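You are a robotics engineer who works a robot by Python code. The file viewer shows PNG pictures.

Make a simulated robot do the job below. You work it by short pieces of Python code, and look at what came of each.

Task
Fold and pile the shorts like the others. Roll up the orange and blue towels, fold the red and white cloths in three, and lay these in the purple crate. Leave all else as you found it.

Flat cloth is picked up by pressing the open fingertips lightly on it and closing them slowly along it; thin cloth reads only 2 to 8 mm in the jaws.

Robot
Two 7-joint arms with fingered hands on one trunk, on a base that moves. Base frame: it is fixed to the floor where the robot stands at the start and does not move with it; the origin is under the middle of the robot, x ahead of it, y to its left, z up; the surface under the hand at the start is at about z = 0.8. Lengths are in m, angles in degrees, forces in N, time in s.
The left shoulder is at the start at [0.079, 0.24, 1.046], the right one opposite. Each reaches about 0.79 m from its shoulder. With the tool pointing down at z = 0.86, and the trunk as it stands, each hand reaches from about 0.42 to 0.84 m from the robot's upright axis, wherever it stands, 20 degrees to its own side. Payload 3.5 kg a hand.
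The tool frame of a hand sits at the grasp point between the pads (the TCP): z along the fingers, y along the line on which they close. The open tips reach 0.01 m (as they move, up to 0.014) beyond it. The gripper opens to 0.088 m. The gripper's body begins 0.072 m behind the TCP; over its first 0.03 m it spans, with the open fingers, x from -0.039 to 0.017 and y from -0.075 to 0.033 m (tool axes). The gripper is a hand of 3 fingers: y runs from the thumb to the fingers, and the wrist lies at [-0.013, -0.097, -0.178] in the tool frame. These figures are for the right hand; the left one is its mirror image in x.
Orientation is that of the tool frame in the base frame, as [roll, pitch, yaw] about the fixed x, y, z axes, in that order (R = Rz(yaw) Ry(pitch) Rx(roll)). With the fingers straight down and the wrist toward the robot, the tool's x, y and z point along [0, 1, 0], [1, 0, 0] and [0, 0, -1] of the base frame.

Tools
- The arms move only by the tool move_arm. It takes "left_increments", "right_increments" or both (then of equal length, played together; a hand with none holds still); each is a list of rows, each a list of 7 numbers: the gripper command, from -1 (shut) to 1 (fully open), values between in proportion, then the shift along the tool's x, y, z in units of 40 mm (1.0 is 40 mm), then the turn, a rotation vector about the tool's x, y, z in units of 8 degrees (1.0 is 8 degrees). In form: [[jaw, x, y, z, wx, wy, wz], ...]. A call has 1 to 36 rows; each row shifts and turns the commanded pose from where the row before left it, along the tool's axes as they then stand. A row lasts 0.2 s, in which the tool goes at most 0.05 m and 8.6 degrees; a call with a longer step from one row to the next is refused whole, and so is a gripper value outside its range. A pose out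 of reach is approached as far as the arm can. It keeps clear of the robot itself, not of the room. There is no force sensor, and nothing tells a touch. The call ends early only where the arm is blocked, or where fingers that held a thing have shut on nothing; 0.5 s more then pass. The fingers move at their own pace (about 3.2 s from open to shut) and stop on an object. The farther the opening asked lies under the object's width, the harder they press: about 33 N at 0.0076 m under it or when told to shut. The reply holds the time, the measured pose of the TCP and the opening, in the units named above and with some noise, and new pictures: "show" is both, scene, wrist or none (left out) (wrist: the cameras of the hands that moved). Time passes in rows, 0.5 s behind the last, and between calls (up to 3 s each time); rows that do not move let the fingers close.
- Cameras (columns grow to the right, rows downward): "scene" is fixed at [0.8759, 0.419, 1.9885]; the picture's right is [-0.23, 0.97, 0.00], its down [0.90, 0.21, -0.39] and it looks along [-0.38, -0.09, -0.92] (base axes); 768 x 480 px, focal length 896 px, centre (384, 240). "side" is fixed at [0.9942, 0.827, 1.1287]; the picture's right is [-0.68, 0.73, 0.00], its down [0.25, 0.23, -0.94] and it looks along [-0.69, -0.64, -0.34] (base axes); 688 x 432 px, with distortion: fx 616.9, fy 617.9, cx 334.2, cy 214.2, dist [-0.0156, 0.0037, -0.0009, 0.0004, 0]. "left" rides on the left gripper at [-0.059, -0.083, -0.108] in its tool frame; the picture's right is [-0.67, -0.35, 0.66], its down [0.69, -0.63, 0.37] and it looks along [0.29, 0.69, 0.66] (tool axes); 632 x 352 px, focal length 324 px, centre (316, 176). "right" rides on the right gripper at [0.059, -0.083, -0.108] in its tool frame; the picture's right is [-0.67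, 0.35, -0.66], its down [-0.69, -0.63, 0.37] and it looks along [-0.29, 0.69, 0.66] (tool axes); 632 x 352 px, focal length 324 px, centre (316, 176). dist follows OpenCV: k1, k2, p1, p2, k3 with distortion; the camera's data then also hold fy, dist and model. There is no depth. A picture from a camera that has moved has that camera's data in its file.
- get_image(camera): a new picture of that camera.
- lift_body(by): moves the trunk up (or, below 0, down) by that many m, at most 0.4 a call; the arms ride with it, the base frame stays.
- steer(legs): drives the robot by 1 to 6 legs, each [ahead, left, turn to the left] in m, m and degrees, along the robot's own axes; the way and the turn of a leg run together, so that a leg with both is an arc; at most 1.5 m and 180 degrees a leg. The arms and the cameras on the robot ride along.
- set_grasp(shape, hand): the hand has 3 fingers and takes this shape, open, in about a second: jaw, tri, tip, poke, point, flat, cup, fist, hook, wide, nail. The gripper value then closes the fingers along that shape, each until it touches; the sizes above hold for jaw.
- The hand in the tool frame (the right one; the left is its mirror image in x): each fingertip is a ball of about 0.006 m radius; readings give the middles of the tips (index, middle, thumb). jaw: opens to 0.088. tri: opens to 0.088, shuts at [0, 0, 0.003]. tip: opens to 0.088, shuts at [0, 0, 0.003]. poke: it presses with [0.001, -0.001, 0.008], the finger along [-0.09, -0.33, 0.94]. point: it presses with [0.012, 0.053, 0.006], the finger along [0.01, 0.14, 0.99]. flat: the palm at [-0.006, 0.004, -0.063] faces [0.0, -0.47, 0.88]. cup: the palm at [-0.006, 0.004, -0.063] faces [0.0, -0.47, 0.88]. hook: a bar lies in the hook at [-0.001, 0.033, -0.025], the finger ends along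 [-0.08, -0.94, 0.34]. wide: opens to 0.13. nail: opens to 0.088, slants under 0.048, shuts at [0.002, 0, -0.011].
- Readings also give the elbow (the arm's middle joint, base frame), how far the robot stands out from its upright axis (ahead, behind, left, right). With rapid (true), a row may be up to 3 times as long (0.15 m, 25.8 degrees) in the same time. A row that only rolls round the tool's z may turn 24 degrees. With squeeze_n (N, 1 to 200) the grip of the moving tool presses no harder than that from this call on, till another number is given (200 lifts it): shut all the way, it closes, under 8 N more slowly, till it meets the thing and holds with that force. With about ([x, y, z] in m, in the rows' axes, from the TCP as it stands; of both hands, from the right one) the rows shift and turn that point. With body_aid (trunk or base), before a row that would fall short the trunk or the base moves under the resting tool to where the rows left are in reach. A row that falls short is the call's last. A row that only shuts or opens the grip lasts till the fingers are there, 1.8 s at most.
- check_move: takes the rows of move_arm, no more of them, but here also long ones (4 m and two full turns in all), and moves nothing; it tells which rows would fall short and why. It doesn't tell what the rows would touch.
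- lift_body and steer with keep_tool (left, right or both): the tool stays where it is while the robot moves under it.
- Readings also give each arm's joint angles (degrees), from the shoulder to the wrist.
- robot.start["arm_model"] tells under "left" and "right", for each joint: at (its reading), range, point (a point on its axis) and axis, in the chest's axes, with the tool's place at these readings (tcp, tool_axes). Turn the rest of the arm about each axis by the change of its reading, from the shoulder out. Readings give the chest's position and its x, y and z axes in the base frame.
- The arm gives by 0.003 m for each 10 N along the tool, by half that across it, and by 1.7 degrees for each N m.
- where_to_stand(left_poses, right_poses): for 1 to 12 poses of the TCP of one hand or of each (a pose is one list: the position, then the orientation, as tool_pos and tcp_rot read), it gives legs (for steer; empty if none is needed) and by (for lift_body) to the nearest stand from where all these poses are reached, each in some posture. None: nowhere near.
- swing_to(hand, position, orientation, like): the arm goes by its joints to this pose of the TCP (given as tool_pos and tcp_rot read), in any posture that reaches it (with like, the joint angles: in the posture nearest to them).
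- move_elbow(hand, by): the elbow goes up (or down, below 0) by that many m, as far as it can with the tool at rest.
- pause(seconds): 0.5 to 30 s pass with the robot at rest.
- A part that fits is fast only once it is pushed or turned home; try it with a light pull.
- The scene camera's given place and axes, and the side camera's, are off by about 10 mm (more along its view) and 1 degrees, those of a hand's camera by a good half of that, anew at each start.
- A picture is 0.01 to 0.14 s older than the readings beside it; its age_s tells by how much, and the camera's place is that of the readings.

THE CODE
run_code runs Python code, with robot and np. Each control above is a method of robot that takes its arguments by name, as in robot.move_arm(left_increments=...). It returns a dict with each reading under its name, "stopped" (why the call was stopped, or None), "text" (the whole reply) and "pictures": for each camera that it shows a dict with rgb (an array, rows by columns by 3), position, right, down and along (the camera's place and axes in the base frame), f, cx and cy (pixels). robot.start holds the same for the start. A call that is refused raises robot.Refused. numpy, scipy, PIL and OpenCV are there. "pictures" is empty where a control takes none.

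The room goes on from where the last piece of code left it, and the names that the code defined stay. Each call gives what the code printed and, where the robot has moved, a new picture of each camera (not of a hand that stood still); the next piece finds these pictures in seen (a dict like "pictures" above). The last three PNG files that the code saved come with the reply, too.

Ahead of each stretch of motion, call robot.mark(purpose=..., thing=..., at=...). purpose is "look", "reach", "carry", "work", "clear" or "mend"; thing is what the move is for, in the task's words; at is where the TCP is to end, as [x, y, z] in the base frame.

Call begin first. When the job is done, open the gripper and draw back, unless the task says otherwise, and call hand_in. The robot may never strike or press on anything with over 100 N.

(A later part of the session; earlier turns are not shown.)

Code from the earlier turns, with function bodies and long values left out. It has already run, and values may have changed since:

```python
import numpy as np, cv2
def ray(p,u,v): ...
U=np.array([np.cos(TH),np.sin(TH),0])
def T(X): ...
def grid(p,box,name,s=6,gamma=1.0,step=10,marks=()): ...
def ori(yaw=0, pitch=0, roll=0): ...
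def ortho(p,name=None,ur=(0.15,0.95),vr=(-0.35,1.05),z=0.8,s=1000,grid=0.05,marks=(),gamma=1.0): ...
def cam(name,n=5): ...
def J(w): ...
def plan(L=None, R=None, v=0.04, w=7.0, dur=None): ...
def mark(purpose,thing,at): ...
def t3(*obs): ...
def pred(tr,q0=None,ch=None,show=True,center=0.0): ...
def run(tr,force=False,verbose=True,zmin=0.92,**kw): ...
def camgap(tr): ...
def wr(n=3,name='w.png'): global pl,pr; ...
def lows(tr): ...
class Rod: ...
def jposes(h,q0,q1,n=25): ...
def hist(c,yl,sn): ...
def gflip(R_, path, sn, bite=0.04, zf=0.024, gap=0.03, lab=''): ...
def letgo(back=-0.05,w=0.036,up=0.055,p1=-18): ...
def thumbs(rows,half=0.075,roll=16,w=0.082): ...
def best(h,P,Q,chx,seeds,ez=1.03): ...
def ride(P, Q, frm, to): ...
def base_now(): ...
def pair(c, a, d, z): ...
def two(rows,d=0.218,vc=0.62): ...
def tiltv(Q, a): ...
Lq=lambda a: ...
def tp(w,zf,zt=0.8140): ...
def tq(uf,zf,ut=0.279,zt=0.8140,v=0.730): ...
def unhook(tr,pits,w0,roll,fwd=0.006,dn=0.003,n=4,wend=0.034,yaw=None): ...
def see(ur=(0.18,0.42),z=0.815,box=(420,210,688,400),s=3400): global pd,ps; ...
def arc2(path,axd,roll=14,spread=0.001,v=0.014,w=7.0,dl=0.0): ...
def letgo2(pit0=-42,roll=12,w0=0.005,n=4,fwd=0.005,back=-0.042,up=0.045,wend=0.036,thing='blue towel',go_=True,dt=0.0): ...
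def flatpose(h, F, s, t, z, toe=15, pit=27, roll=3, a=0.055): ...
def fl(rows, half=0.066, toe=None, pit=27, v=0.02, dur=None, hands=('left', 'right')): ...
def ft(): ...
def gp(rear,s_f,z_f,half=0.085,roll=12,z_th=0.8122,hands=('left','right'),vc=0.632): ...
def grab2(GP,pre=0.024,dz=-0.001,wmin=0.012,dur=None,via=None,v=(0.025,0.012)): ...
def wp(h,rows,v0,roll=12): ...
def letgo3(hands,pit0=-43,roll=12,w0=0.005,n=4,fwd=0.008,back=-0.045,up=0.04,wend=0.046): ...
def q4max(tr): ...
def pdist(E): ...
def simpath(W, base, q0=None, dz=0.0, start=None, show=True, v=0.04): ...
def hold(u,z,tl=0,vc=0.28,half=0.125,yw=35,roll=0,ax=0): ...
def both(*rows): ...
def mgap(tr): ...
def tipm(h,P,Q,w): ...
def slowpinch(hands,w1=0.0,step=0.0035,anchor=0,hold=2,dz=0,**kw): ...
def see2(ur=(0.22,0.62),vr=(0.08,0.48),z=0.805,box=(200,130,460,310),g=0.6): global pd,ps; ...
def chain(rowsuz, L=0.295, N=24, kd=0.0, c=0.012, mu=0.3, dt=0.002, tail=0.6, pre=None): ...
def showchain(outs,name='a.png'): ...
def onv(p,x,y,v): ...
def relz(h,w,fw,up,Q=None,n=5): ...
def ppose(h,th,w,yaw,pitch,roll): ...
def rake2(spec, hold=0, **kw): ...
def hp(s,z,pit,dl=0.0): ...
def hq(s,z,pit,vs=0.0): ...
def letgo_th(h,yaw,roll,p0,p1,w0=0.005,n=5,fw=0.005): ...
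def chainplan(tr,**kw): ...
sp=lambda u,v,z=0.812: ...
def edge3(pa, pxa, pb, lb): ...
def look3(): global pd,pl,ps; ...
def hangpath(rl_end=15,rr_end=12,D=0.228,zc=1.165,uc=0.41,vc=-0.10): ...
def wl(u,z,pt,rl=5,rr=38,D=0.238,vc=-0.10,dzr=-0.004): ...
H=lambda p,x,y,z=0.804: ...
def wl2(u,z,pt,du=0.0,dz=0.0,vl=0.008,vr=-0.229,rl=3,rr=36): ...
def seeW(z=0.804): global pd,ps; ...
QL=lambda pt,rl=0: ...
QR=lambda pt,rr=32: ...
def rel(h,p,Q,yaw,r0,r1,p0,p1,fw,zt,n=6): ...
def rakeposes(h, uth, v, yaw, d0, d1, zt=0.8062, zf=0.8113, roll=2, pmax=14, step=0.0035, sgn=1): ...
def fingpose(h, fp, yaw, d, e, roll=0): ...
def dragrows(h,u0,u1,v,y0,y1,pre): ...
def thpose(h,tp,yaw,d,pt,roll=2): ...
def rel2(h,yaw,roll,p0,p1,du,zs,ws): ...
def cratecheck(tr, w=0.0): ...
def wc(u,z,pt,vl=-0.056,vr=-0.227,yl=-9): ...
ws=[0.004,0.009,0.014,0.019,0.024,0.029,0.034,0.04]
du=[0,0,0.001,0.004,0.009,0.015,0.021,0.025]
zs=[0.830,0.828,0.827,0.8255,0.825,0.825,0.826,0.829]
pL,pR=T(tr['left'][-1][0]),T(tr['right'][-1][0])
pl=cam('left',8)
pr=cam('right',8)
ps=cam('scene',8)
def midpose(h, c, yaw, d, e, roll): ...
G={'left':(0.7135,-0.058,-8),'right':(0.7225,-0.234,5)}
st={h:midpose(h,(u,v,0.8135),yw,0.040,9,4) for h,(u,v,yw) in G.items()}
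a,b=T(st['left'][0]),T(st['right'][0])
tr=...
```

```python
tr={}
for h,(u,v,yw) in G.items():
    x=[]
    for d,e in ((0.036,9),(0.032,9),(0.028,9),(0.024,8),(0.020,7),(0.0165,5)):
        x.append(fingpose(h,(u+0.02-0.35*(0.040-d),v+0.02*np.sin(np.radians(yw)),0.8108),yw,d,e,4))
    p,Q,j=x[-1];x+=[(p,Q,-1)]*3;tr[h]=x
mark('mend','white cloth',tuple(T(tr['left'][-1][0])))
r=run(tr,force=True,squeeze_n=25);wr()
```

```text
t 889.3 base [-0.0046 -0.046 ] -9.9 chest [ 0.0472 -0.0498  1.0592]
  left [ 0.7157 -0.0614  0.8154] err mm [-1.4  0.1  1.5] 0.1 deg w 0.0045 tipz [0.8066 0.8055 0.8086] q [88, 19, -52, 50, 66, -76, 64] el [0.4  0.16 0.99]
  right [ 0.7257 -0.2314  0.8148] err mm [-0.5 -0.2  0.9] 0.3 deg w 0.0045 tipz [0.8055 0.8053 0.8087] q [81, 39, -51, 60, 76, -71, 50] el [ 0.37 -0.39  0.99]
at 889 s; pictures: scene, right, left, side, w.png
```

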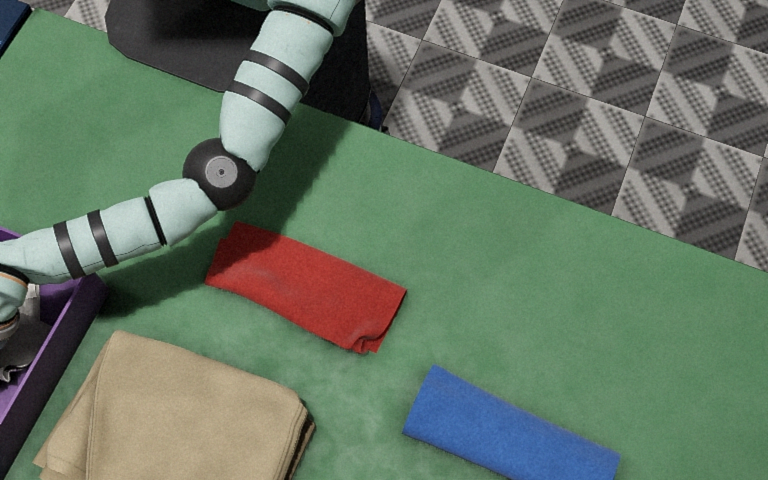

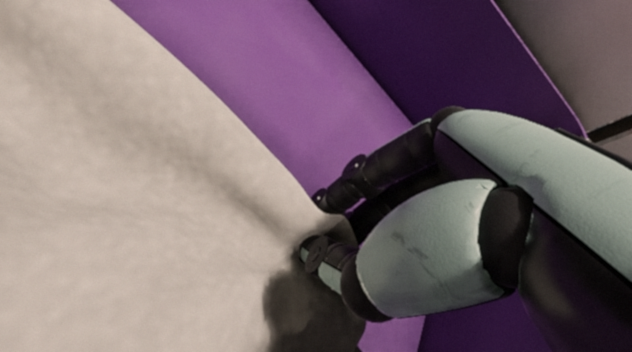

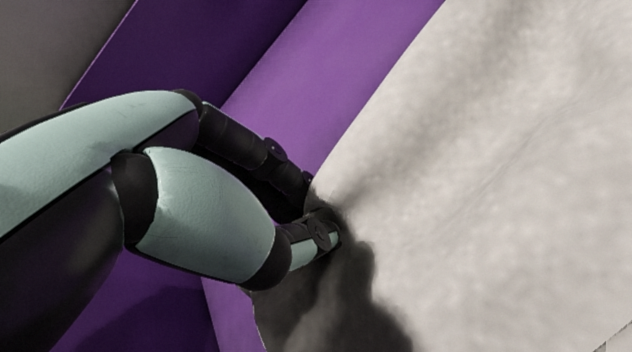

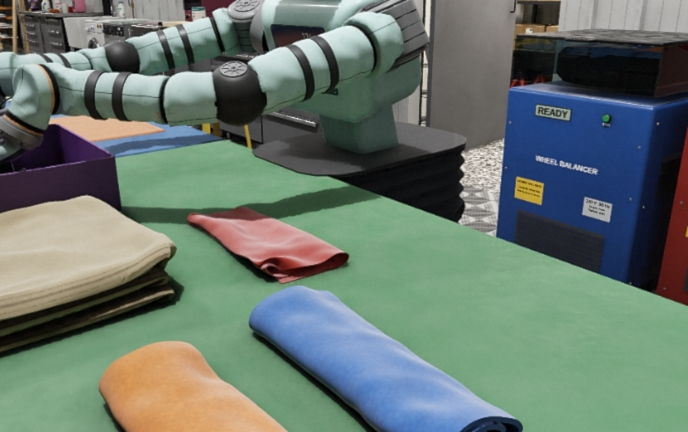

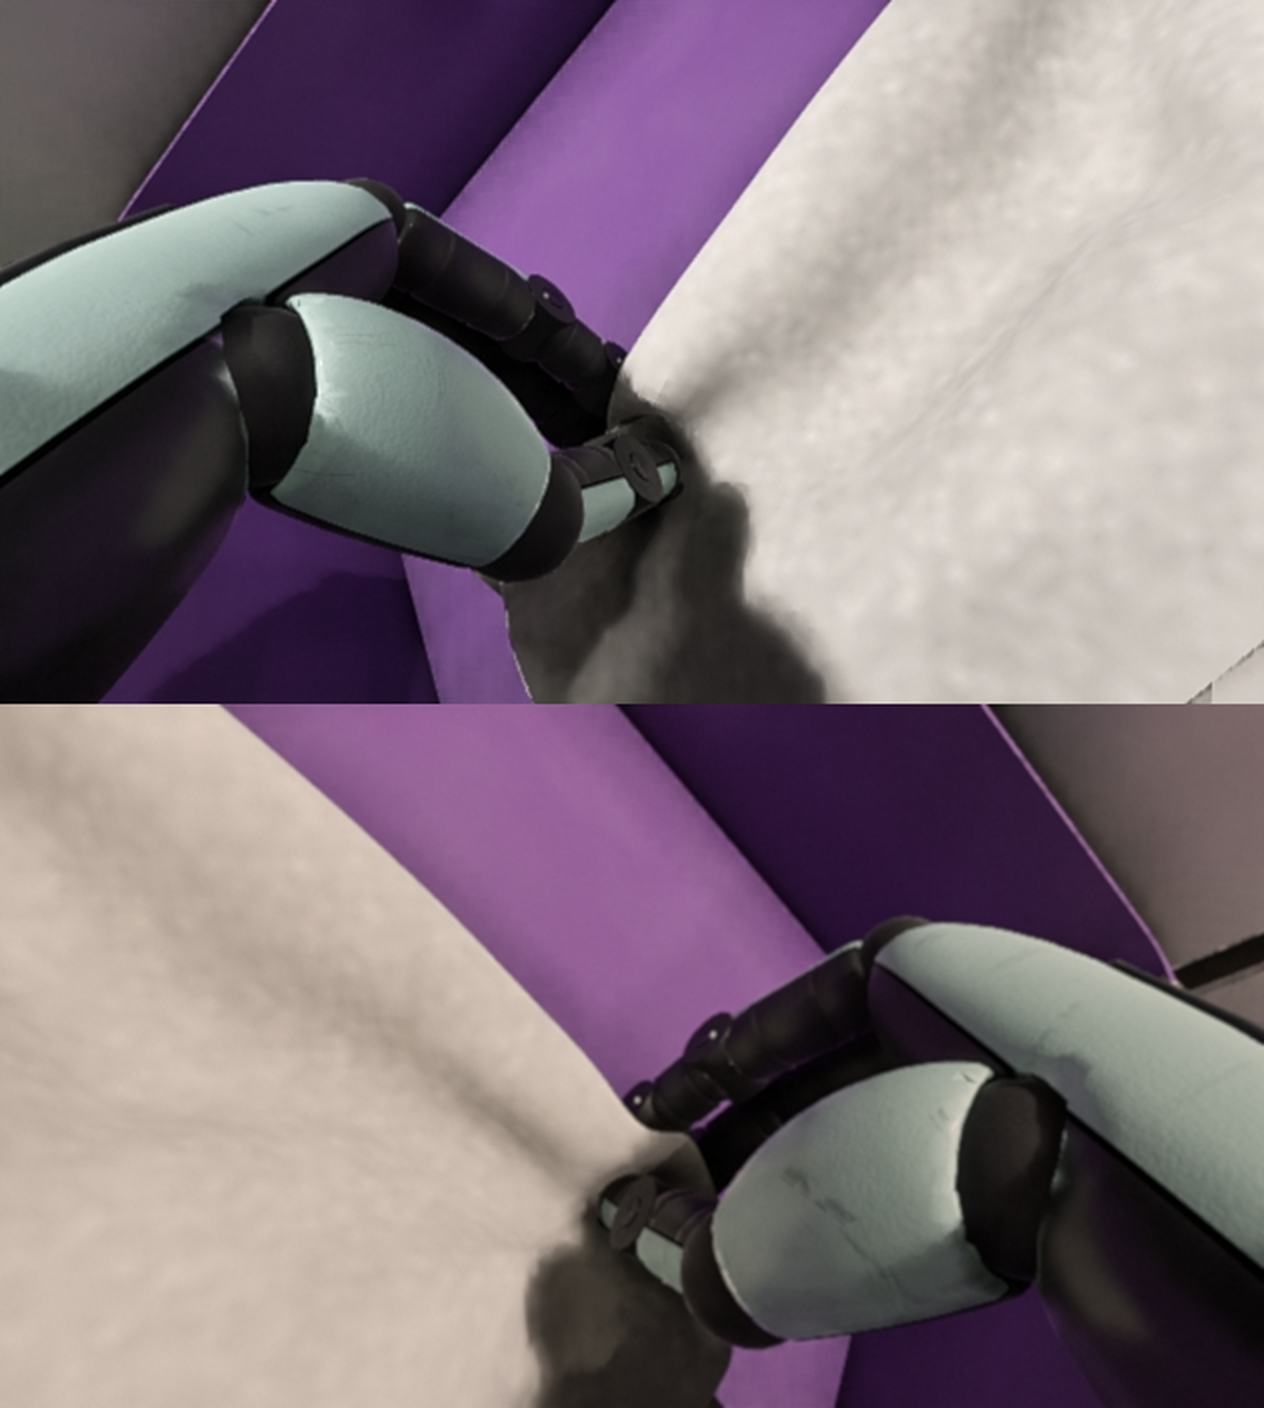

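```python
mark('mend','white cloth',(0.62,-0.059,1.06))
tr=plan(L=[((0.705,-0.060,0.87),ori(-8,-3,-5),None),((0.66,-0.059,0.97),ori(-7,0,-6),None),((0.62,-0.059,1.06),ori(-6,2,-6),None)],R=[((0.712,-0.232,0.87),ori(5,-3,5),None),((0.663,-0.233,0.97),ori(5,0,6),None),((0.62,-0.234,1.06),ori(6,2,6),None)],v=[0.018,0.028,0.028])
print(len(tr['left']),round(mgap(tr),3),cratecheck(tr));pred(tr)
r=run(tr,force=True)
```

```text
13 0.027 {'left': (np.float64(0.0312), ('left', 0, 12)), 'right': (np.float64(0.0323), ('right', 0, 12))}
 pred left q [103, 34, -44, 82, 94, -116, 96] el end [0.41 0.21 1.09] min z 0.99 v 0.16..0.21 err 0.0002
 pred right q [96, 60, -45, 91, 104, -102, 76] el end [ 0.35 -0.46  1.1 ] min z 0.99 v -0.46..-0.39 err 0.0002
t 892.9 base [-0.0046 -0.046 ] -9.9 chest [ 0.0474 -0.0499  1.0581]
  left [ 0.6185 -0.0591  1.0613] err mm [-1.5 -0.1  1.3] 0.0 deg w 0.0045 tipz [1.0532 1.0508 1.0548] q [104, 34, -45, 83, 96, -116, 97] el [0.41 0.21 1.1 ]
  right [ 0.6193 -0.2342  1.0606] err mm [-0.7 -0.2  0.6] 0.3 deg w 0.0042 tipz [1.052  1.0513 1.0544] q [97, 62, -47, 92, 104, -101, 76] el [ 0.34 -0.46  1.11]
at 893 s; pictures: scene, right, left, side
```

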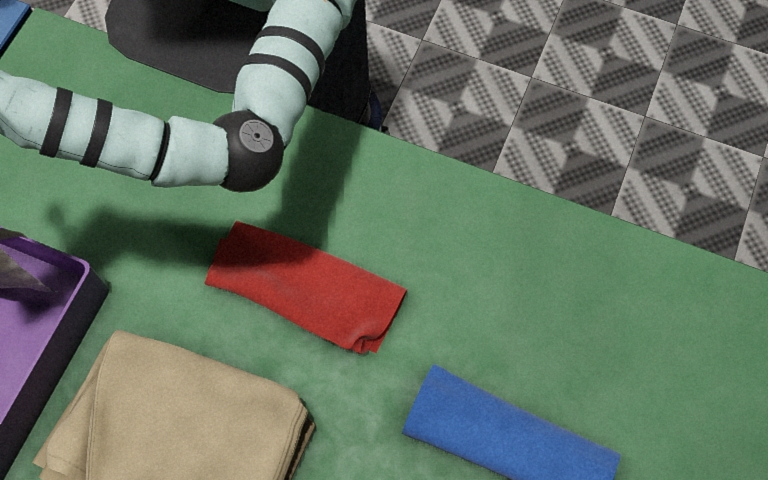

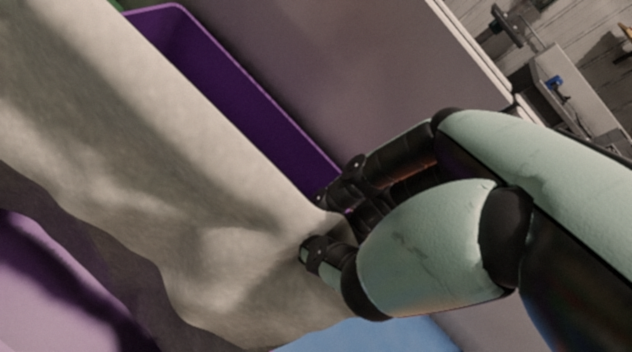

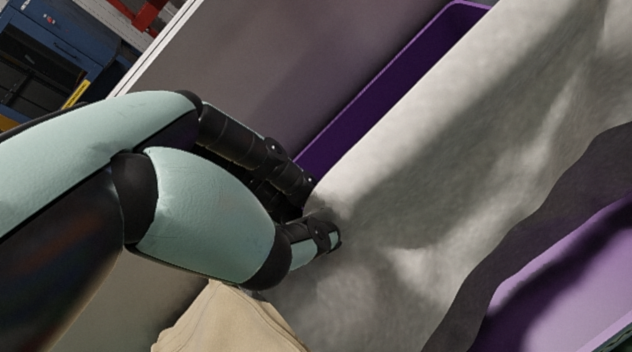

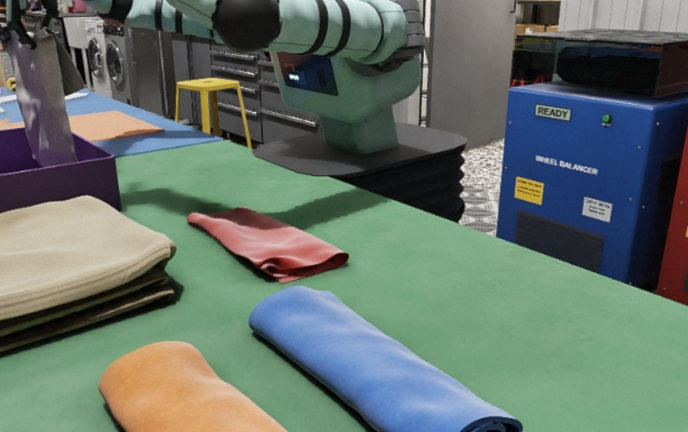

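```python
wr();pd=cam('side',6);grid(pd,(0,10,150,200),'b.png',s=6,gamma=0.8,step=20)
ps=cam('scene',5);grid(ps,(0,200,110,360),'a.png',s=6.5,gamma=0.8,step=20)
```

```text
at 895 s; pictures: w.png, b.png, a.png
```

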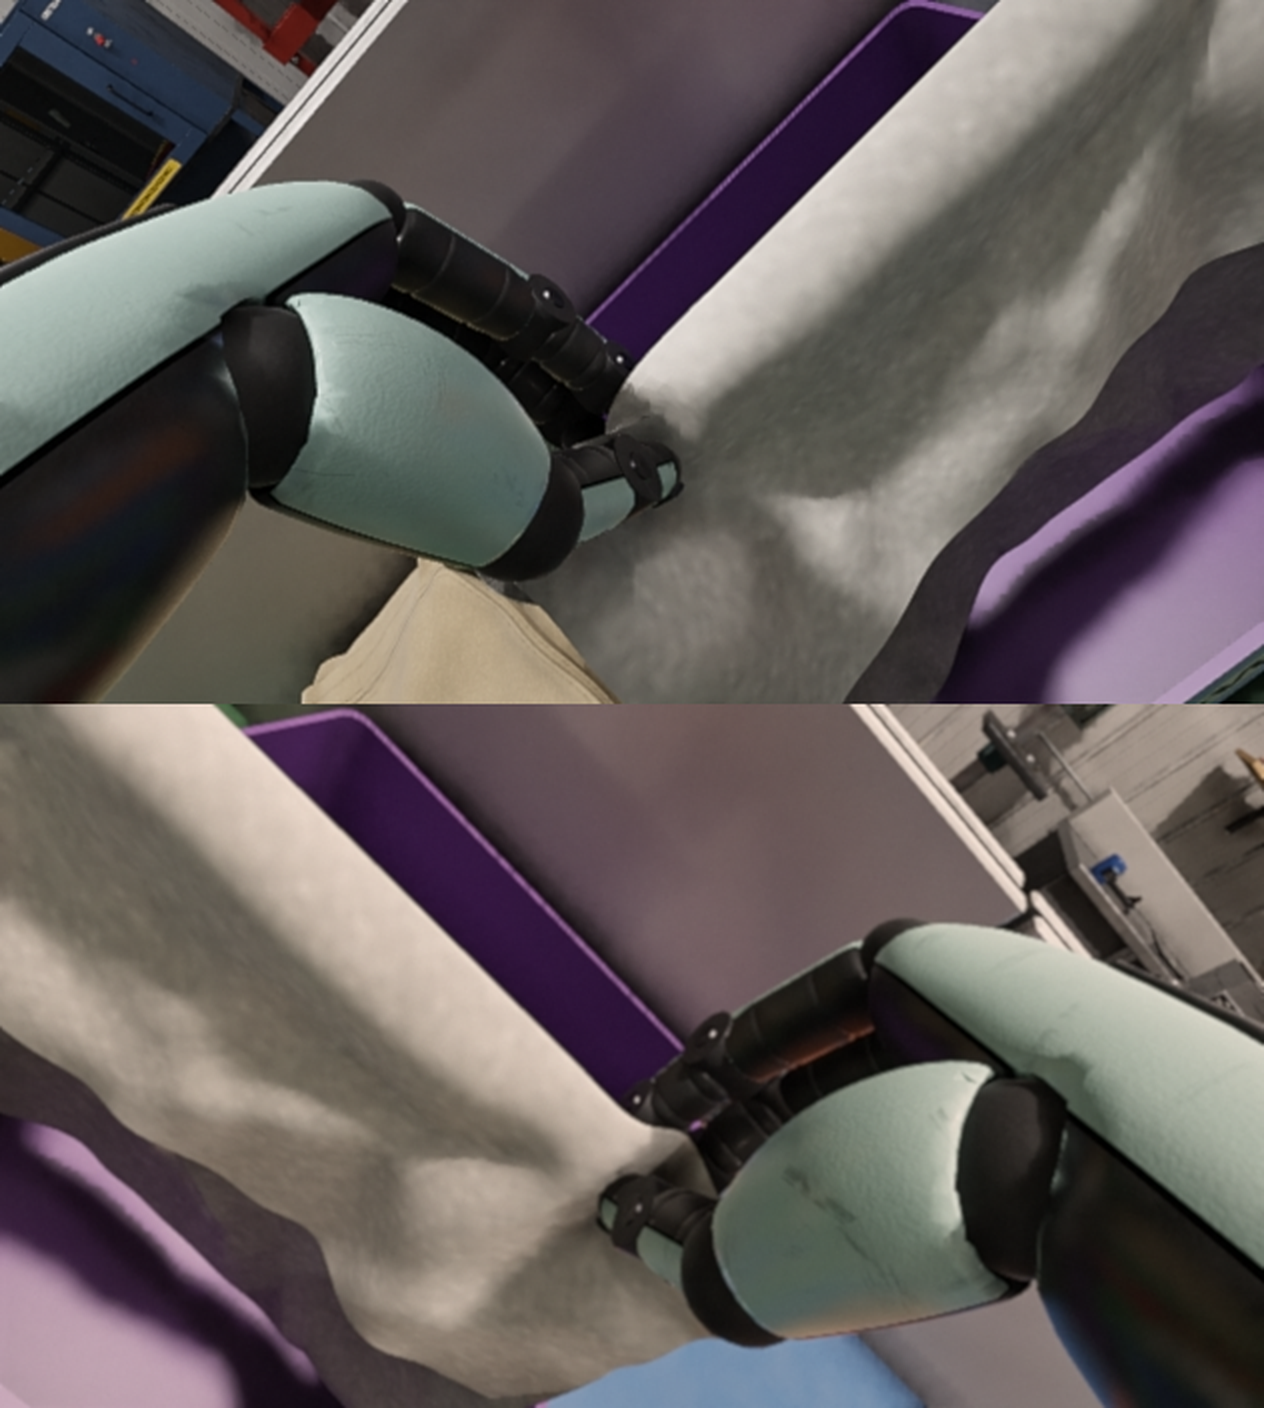

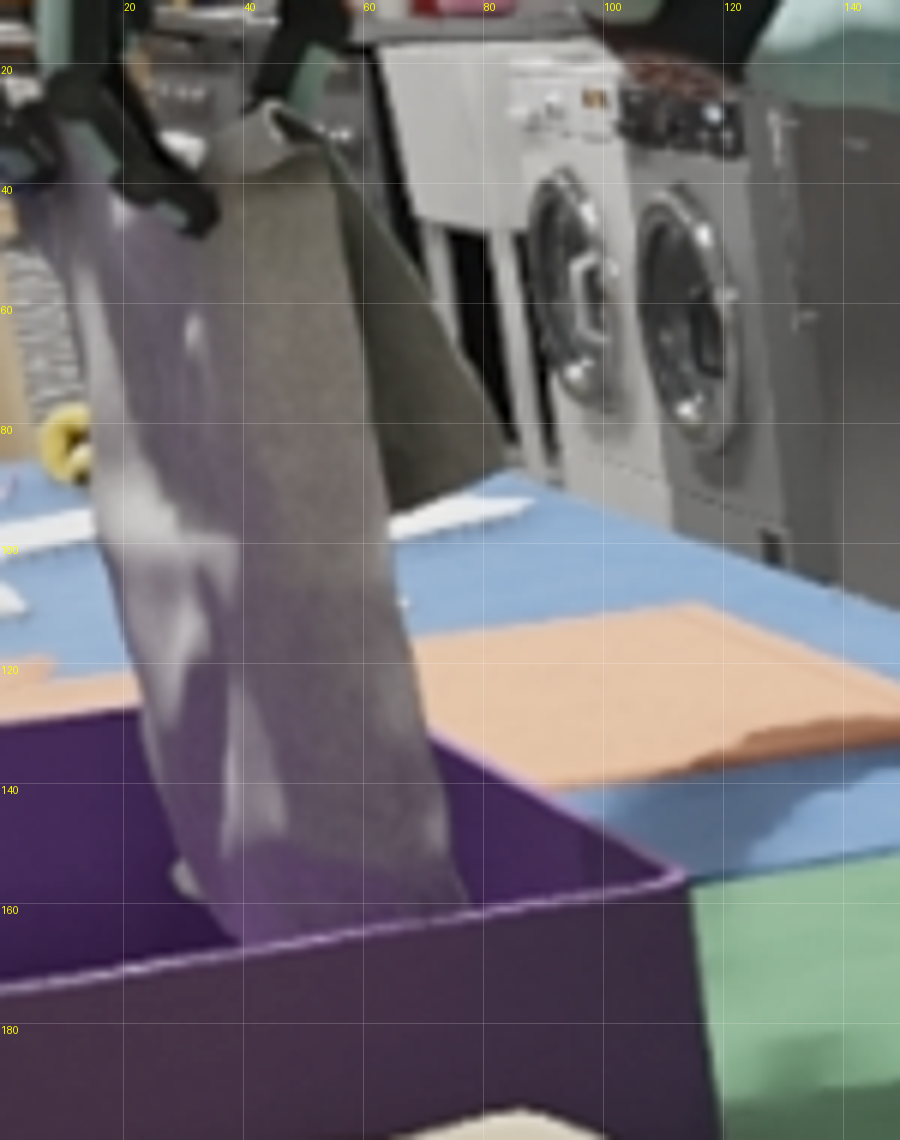

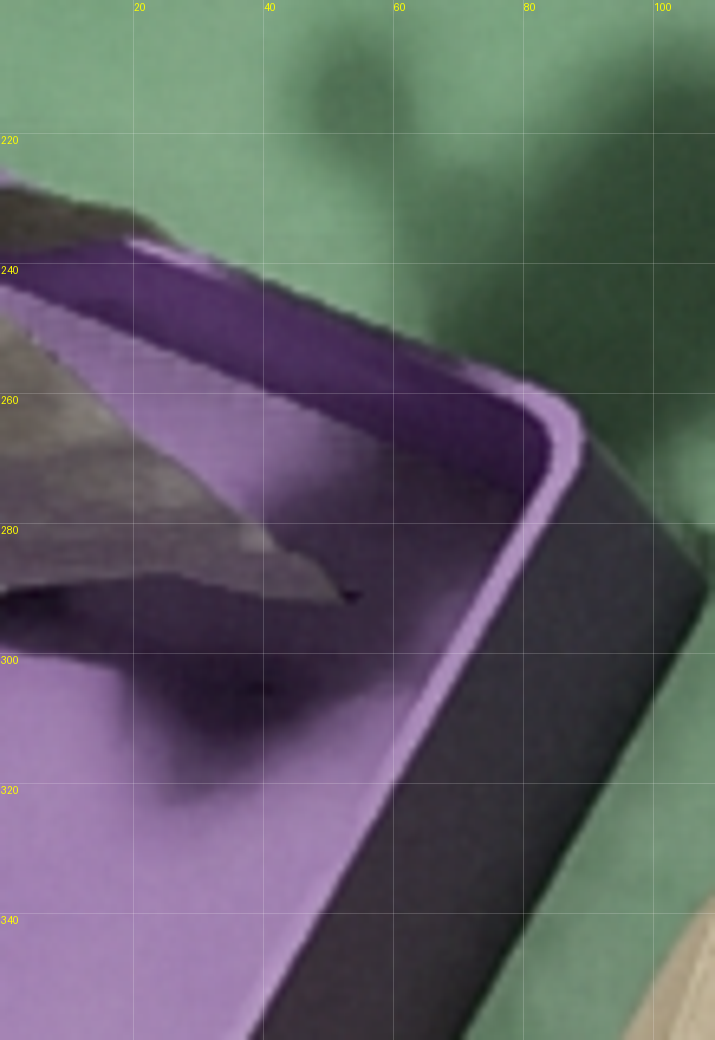

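```python
print('F left corner',t3((pd,84,87),(ps,25,234)))
print('F notch',t3((pl,597,135),(pr,158,268)))
print('F edge',edge3(pl,[(470,275),(520,228),(560,180)],pr,[(0,162),(62,207)]))
print('I corner',edge3(ps,[(54,292),(40,282),(20,265)],pd,[(77,160),(67,115)]))
print('I edge',edge3(ps,[(25,287.5),(2,290)],pl,[(470,345),(497,285)]), edge3(pl,[(520,270),(580,222),(630,186)],pr,[(15,210),(150,325)]))
print('crest',onv(pd,44,27,-0.025), 'I right corner',onv(pd,29,156,-0.275))
print('I edge at u=.62',[np.round(T(p['position']+ray(p,x,y)*((0.622-T(p['position'])[0])/(ray(p,x,y)@U))),3) for p,x,y in ((pl,470,345),(pl,497,285),(pl,580,222),(pl,630,186),(pr,15,210),(pr,90,275),(pr,165,350))])
```

```text
[ 0.5698 -0.0189  0.9946] [[0.2, -0.0], [-0.2, 0.2]]
F left corner [ 0.5698 -0.0189  0.9946]
[ 0.6111 -0.1957  0.9604] [[-0.2, -0.1], [-0.1, 0.1]]
F notch [ 0.6111 -0.1957  0.9604]
F edge [[ 0.6173 -0.0892  0.9075]
 [ 0.7073 -0.1794  0.6586]
 [ 0.5902 -0.1499  1.0014]]
I corner [[ 0.6111  0.0228  0.938 ]
 [ 0.623   0.047   1.0292]
 [ 0.5757 -0.0901  0.837 ]]
I edge [[ 0.6034 -0.0619  0.8465]
 [ 0.6171 -0.0918  0.8412]] [[ 0.6107 -0.1191  0.8654]
 [ 0.6123 -0.1787  0.8548]
 [ 0.6293 -0.2535  0.7776]]
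crest [ 0.6127 -0.025   1.0844] I right corner [ 0.6124 -0.275   0.8427]
I edge at u=.62 [array([ 0.622, -0.031,  0.734]), array([ 0.622, -0.098,  0.834]), array([ 0.622, -0.188,  0.819]), array([ 0.622, -0.242,  0.806]), array([ 0.622, -0.077,  0.82 ]), array([ 0.622, -0.157,  0.812]), array([ 0.622, -0.259,  0.774])]
at 895 s; pictures: none, as the robot has not moved
```

```python
def wc(u,z,pt,vl=-0.058,vr=-0.234,yl=-6): return ((u,vl,z),ori(yl,pt,-6),None),((u,vr,z),ori(6,pt,6),None)
W=both(wc(0.618,1.030,0),wc(0.650,1.000,0),wc(0.705,0.950,4),wc(0.752,0.908,12))
tr=plan(**W,v=[0.012,0.013,0.017,0.014],w=5)
print(len(tr['left']),round(mgap(tr),3),cratecheck(tr));pred(tr)
mark('mend','white cloth',(0.752,-0.058,0.908))
r=run(tr,force=True)
wr();ps=cam('scene',5);grid(ps,(0,230,110,420),'a.png',s=6,gamma=0.9,step=20)
ortho(pr,'b.png',(0.54,0.80),(-0.32,0.03),0.808,3300,gamma=1.2,grid=0.02)
```

```text
17 0.039 {'left': (np.float64(0.0634), ('left', 16, 4)), 'right': (np.float64(0.0625), ('right', 16, 4))}
 pred left q [92, 23, -50, 55, 58, -71, 67] el end [0.41 0.18 1.02] min z 1.02 v 0.18..0.22 err 0.0003
 pred right q [84, 44, -48, 66, 71, -65, 51] el end [ 0.37 -0.41  1.01] min z 1.01 v -0.47..-0.41 err 0.0002
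t 898.8 base [-0.0046 -0.046 ] -9.9 chest [ 0.048  -0.0499  1.0581]
  left [ 0.7511 -0.0582  0.9103] err mm [-0.9 -0.2  2.3] 0.1 deg w 0.0048 tipz [0.9036 0.9013 0.9033] q [92, 24, -50, 57, 59, -73, 69] el [0.41 0.18 1.02]
  right [ 0.7515 -0.2345  0.9088] err mm [-0.5 -0.5  0.8] 0.2 deg w 0.0038 tipz [0.9028 0.9    0.9025] q [84, 45, -47, 67, 72, -66, 51] el [ 0.37 -0.41  1.01]
at 899 s; pictures: scene, right, left, side, w.png, a.png, b.png
```

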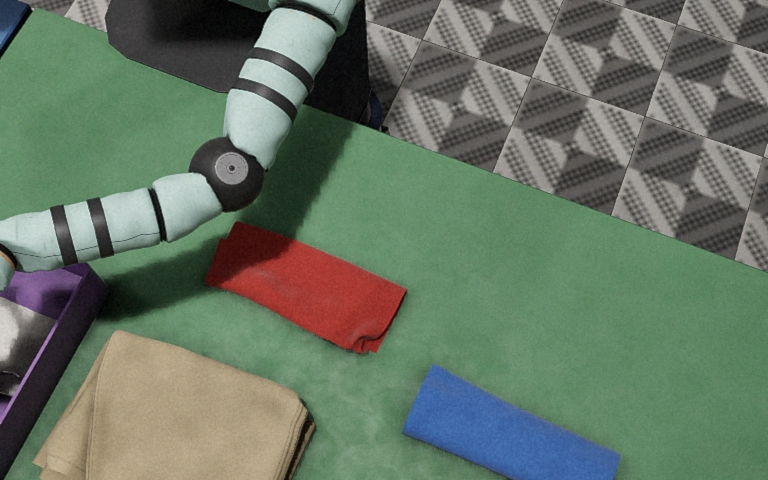

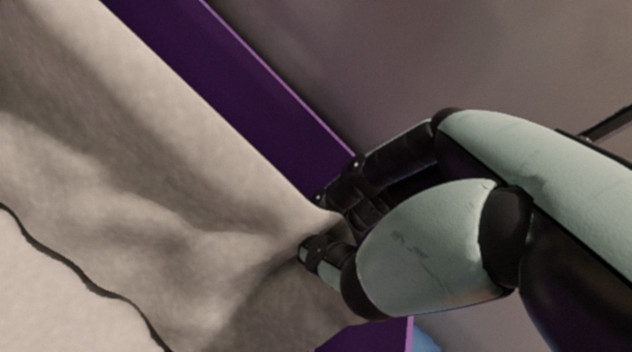

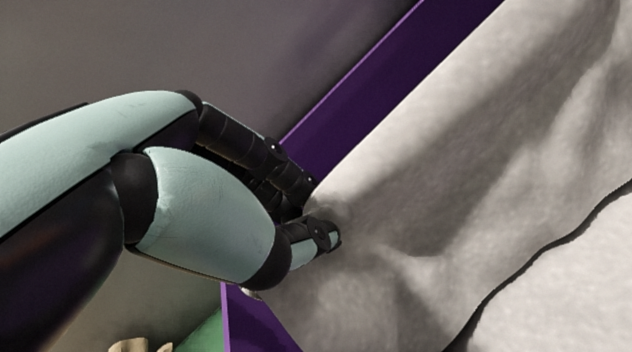

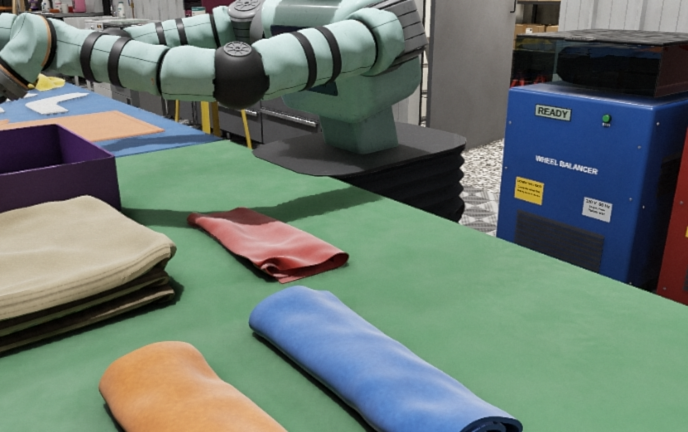

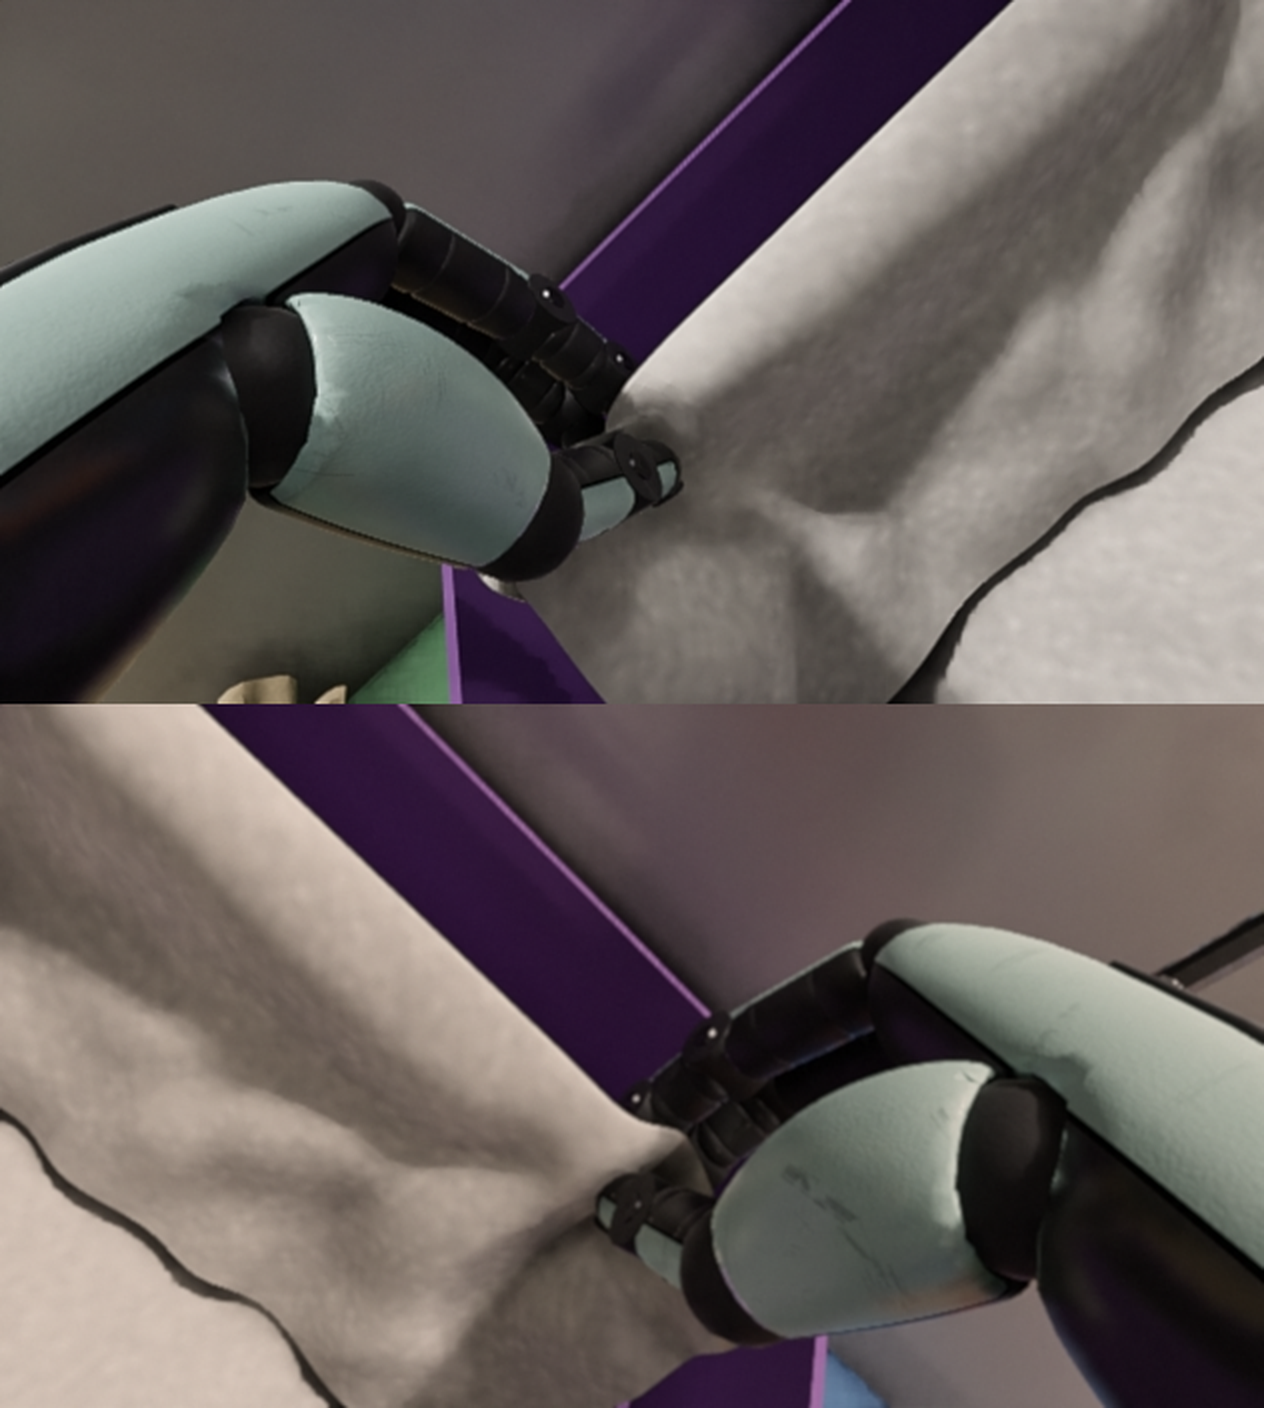

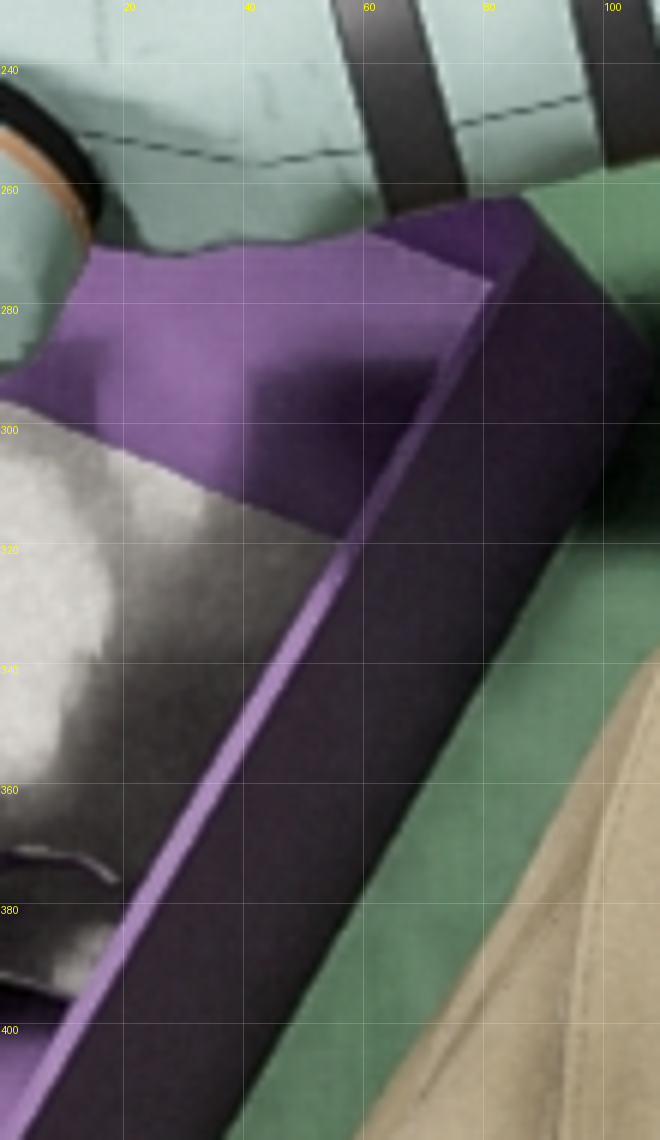

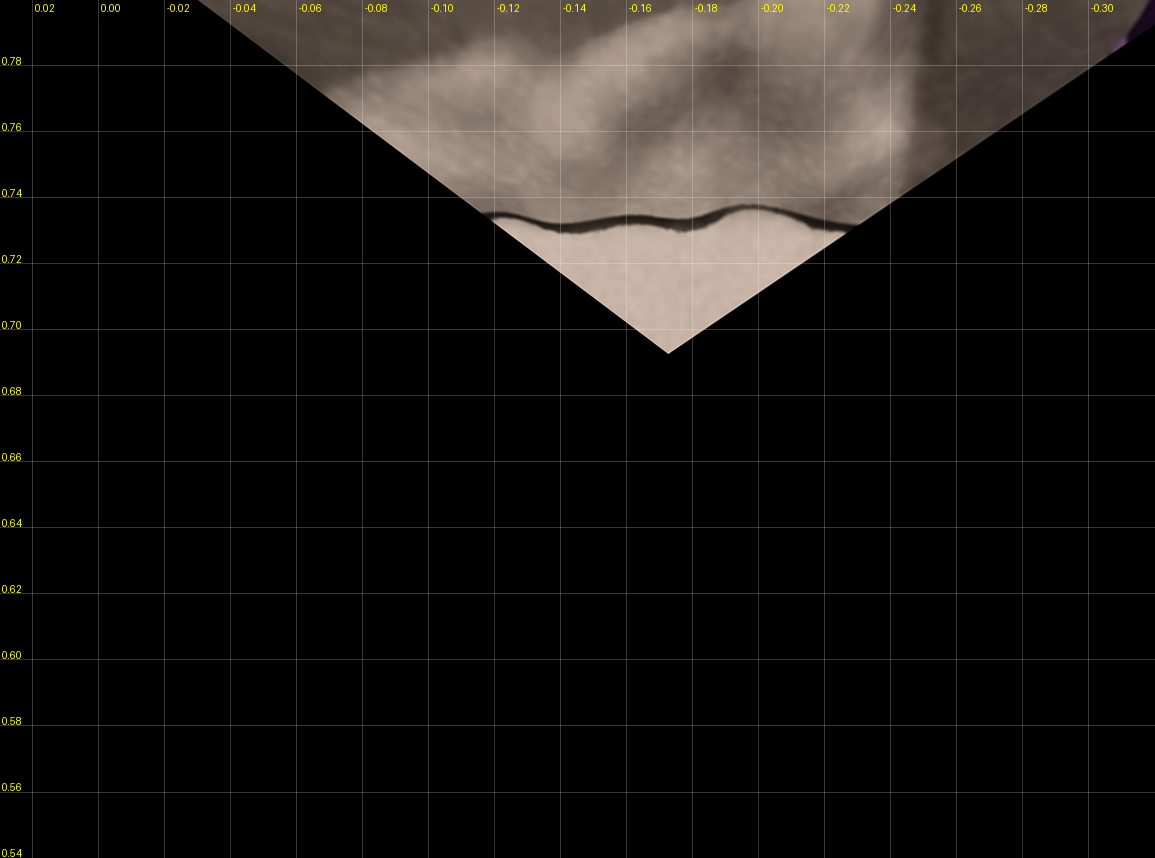

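```python
print('I edge',H(ps,0,296,0.808),H(ps,56,319.5,0.808))
W=both(wc(0.727,0.906,14),wc(0.679,0.893,12),wc(0.644,0.859,6),wc(0.631,0.833,2))
tr=plan(**W,v=[0.011,0.016,0.016,0.011],w=5)
print(len(tr['left']),round(mgap(tr),3),cratecheck(tr));pred(tr)
```

```text
I edge [ 0.6205 -0.108   0.808 ] [ 0.6216 -0.0186  0.808 ]
13 0.04 {'left': (np.float64(0.0201), ('near', 12, 12)), 'right': (np.float64(0.0201), ('near', 12, 12))}
 pred left q [79, 30, -52, 87, 64, -92, 90] el end [0.39 0.23 0.96] min z 0.96 v 0.18..0.23 err 0.0003
 pred right q [71, 55, -50, 96, 73, -76, 71] el end [ 0.33 -0.48  0.98] min z 0.98 v -0.48..-0.42 err 0.0003
at 899 s; pictures: none, as the robot has not moved
```

```python
mark('work','white cloth',(0.631,-0.058,0.833))
r=run(tr,force=True);wr()
ps=cam('scene',5);grid(ps,(0,230,110,420),'a.png',s=5,gamma=0.9,step=20)
```

```text
t 902.0 base [-0.0046 -0.046 ] -9.9 chest [ 0.0469 -0.05    1.0592]
  left [ 0.6293 -0.0578  0.8347] err mm [-1.7  0.2  1.7] 0.4 deg w 0.0045 tipz [0.8267 0.8243 0.8284] q [78, 30, -52, 88, 64, -93, 91] el [0.39 0.23 0.96]
  right [ 0.6309 -0.2342  0.8336] err mm [-0.1 -0.2  0.6] 0.3 deg w 0.0038 tipz [0.8264 0.824  0.8274] q [70, 56, -49, 97, 72, -76, 72] el [ 0.32 -0.48  0.98]
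at 902 s; pictures: scene, right, left, side, w.png, a.png
```

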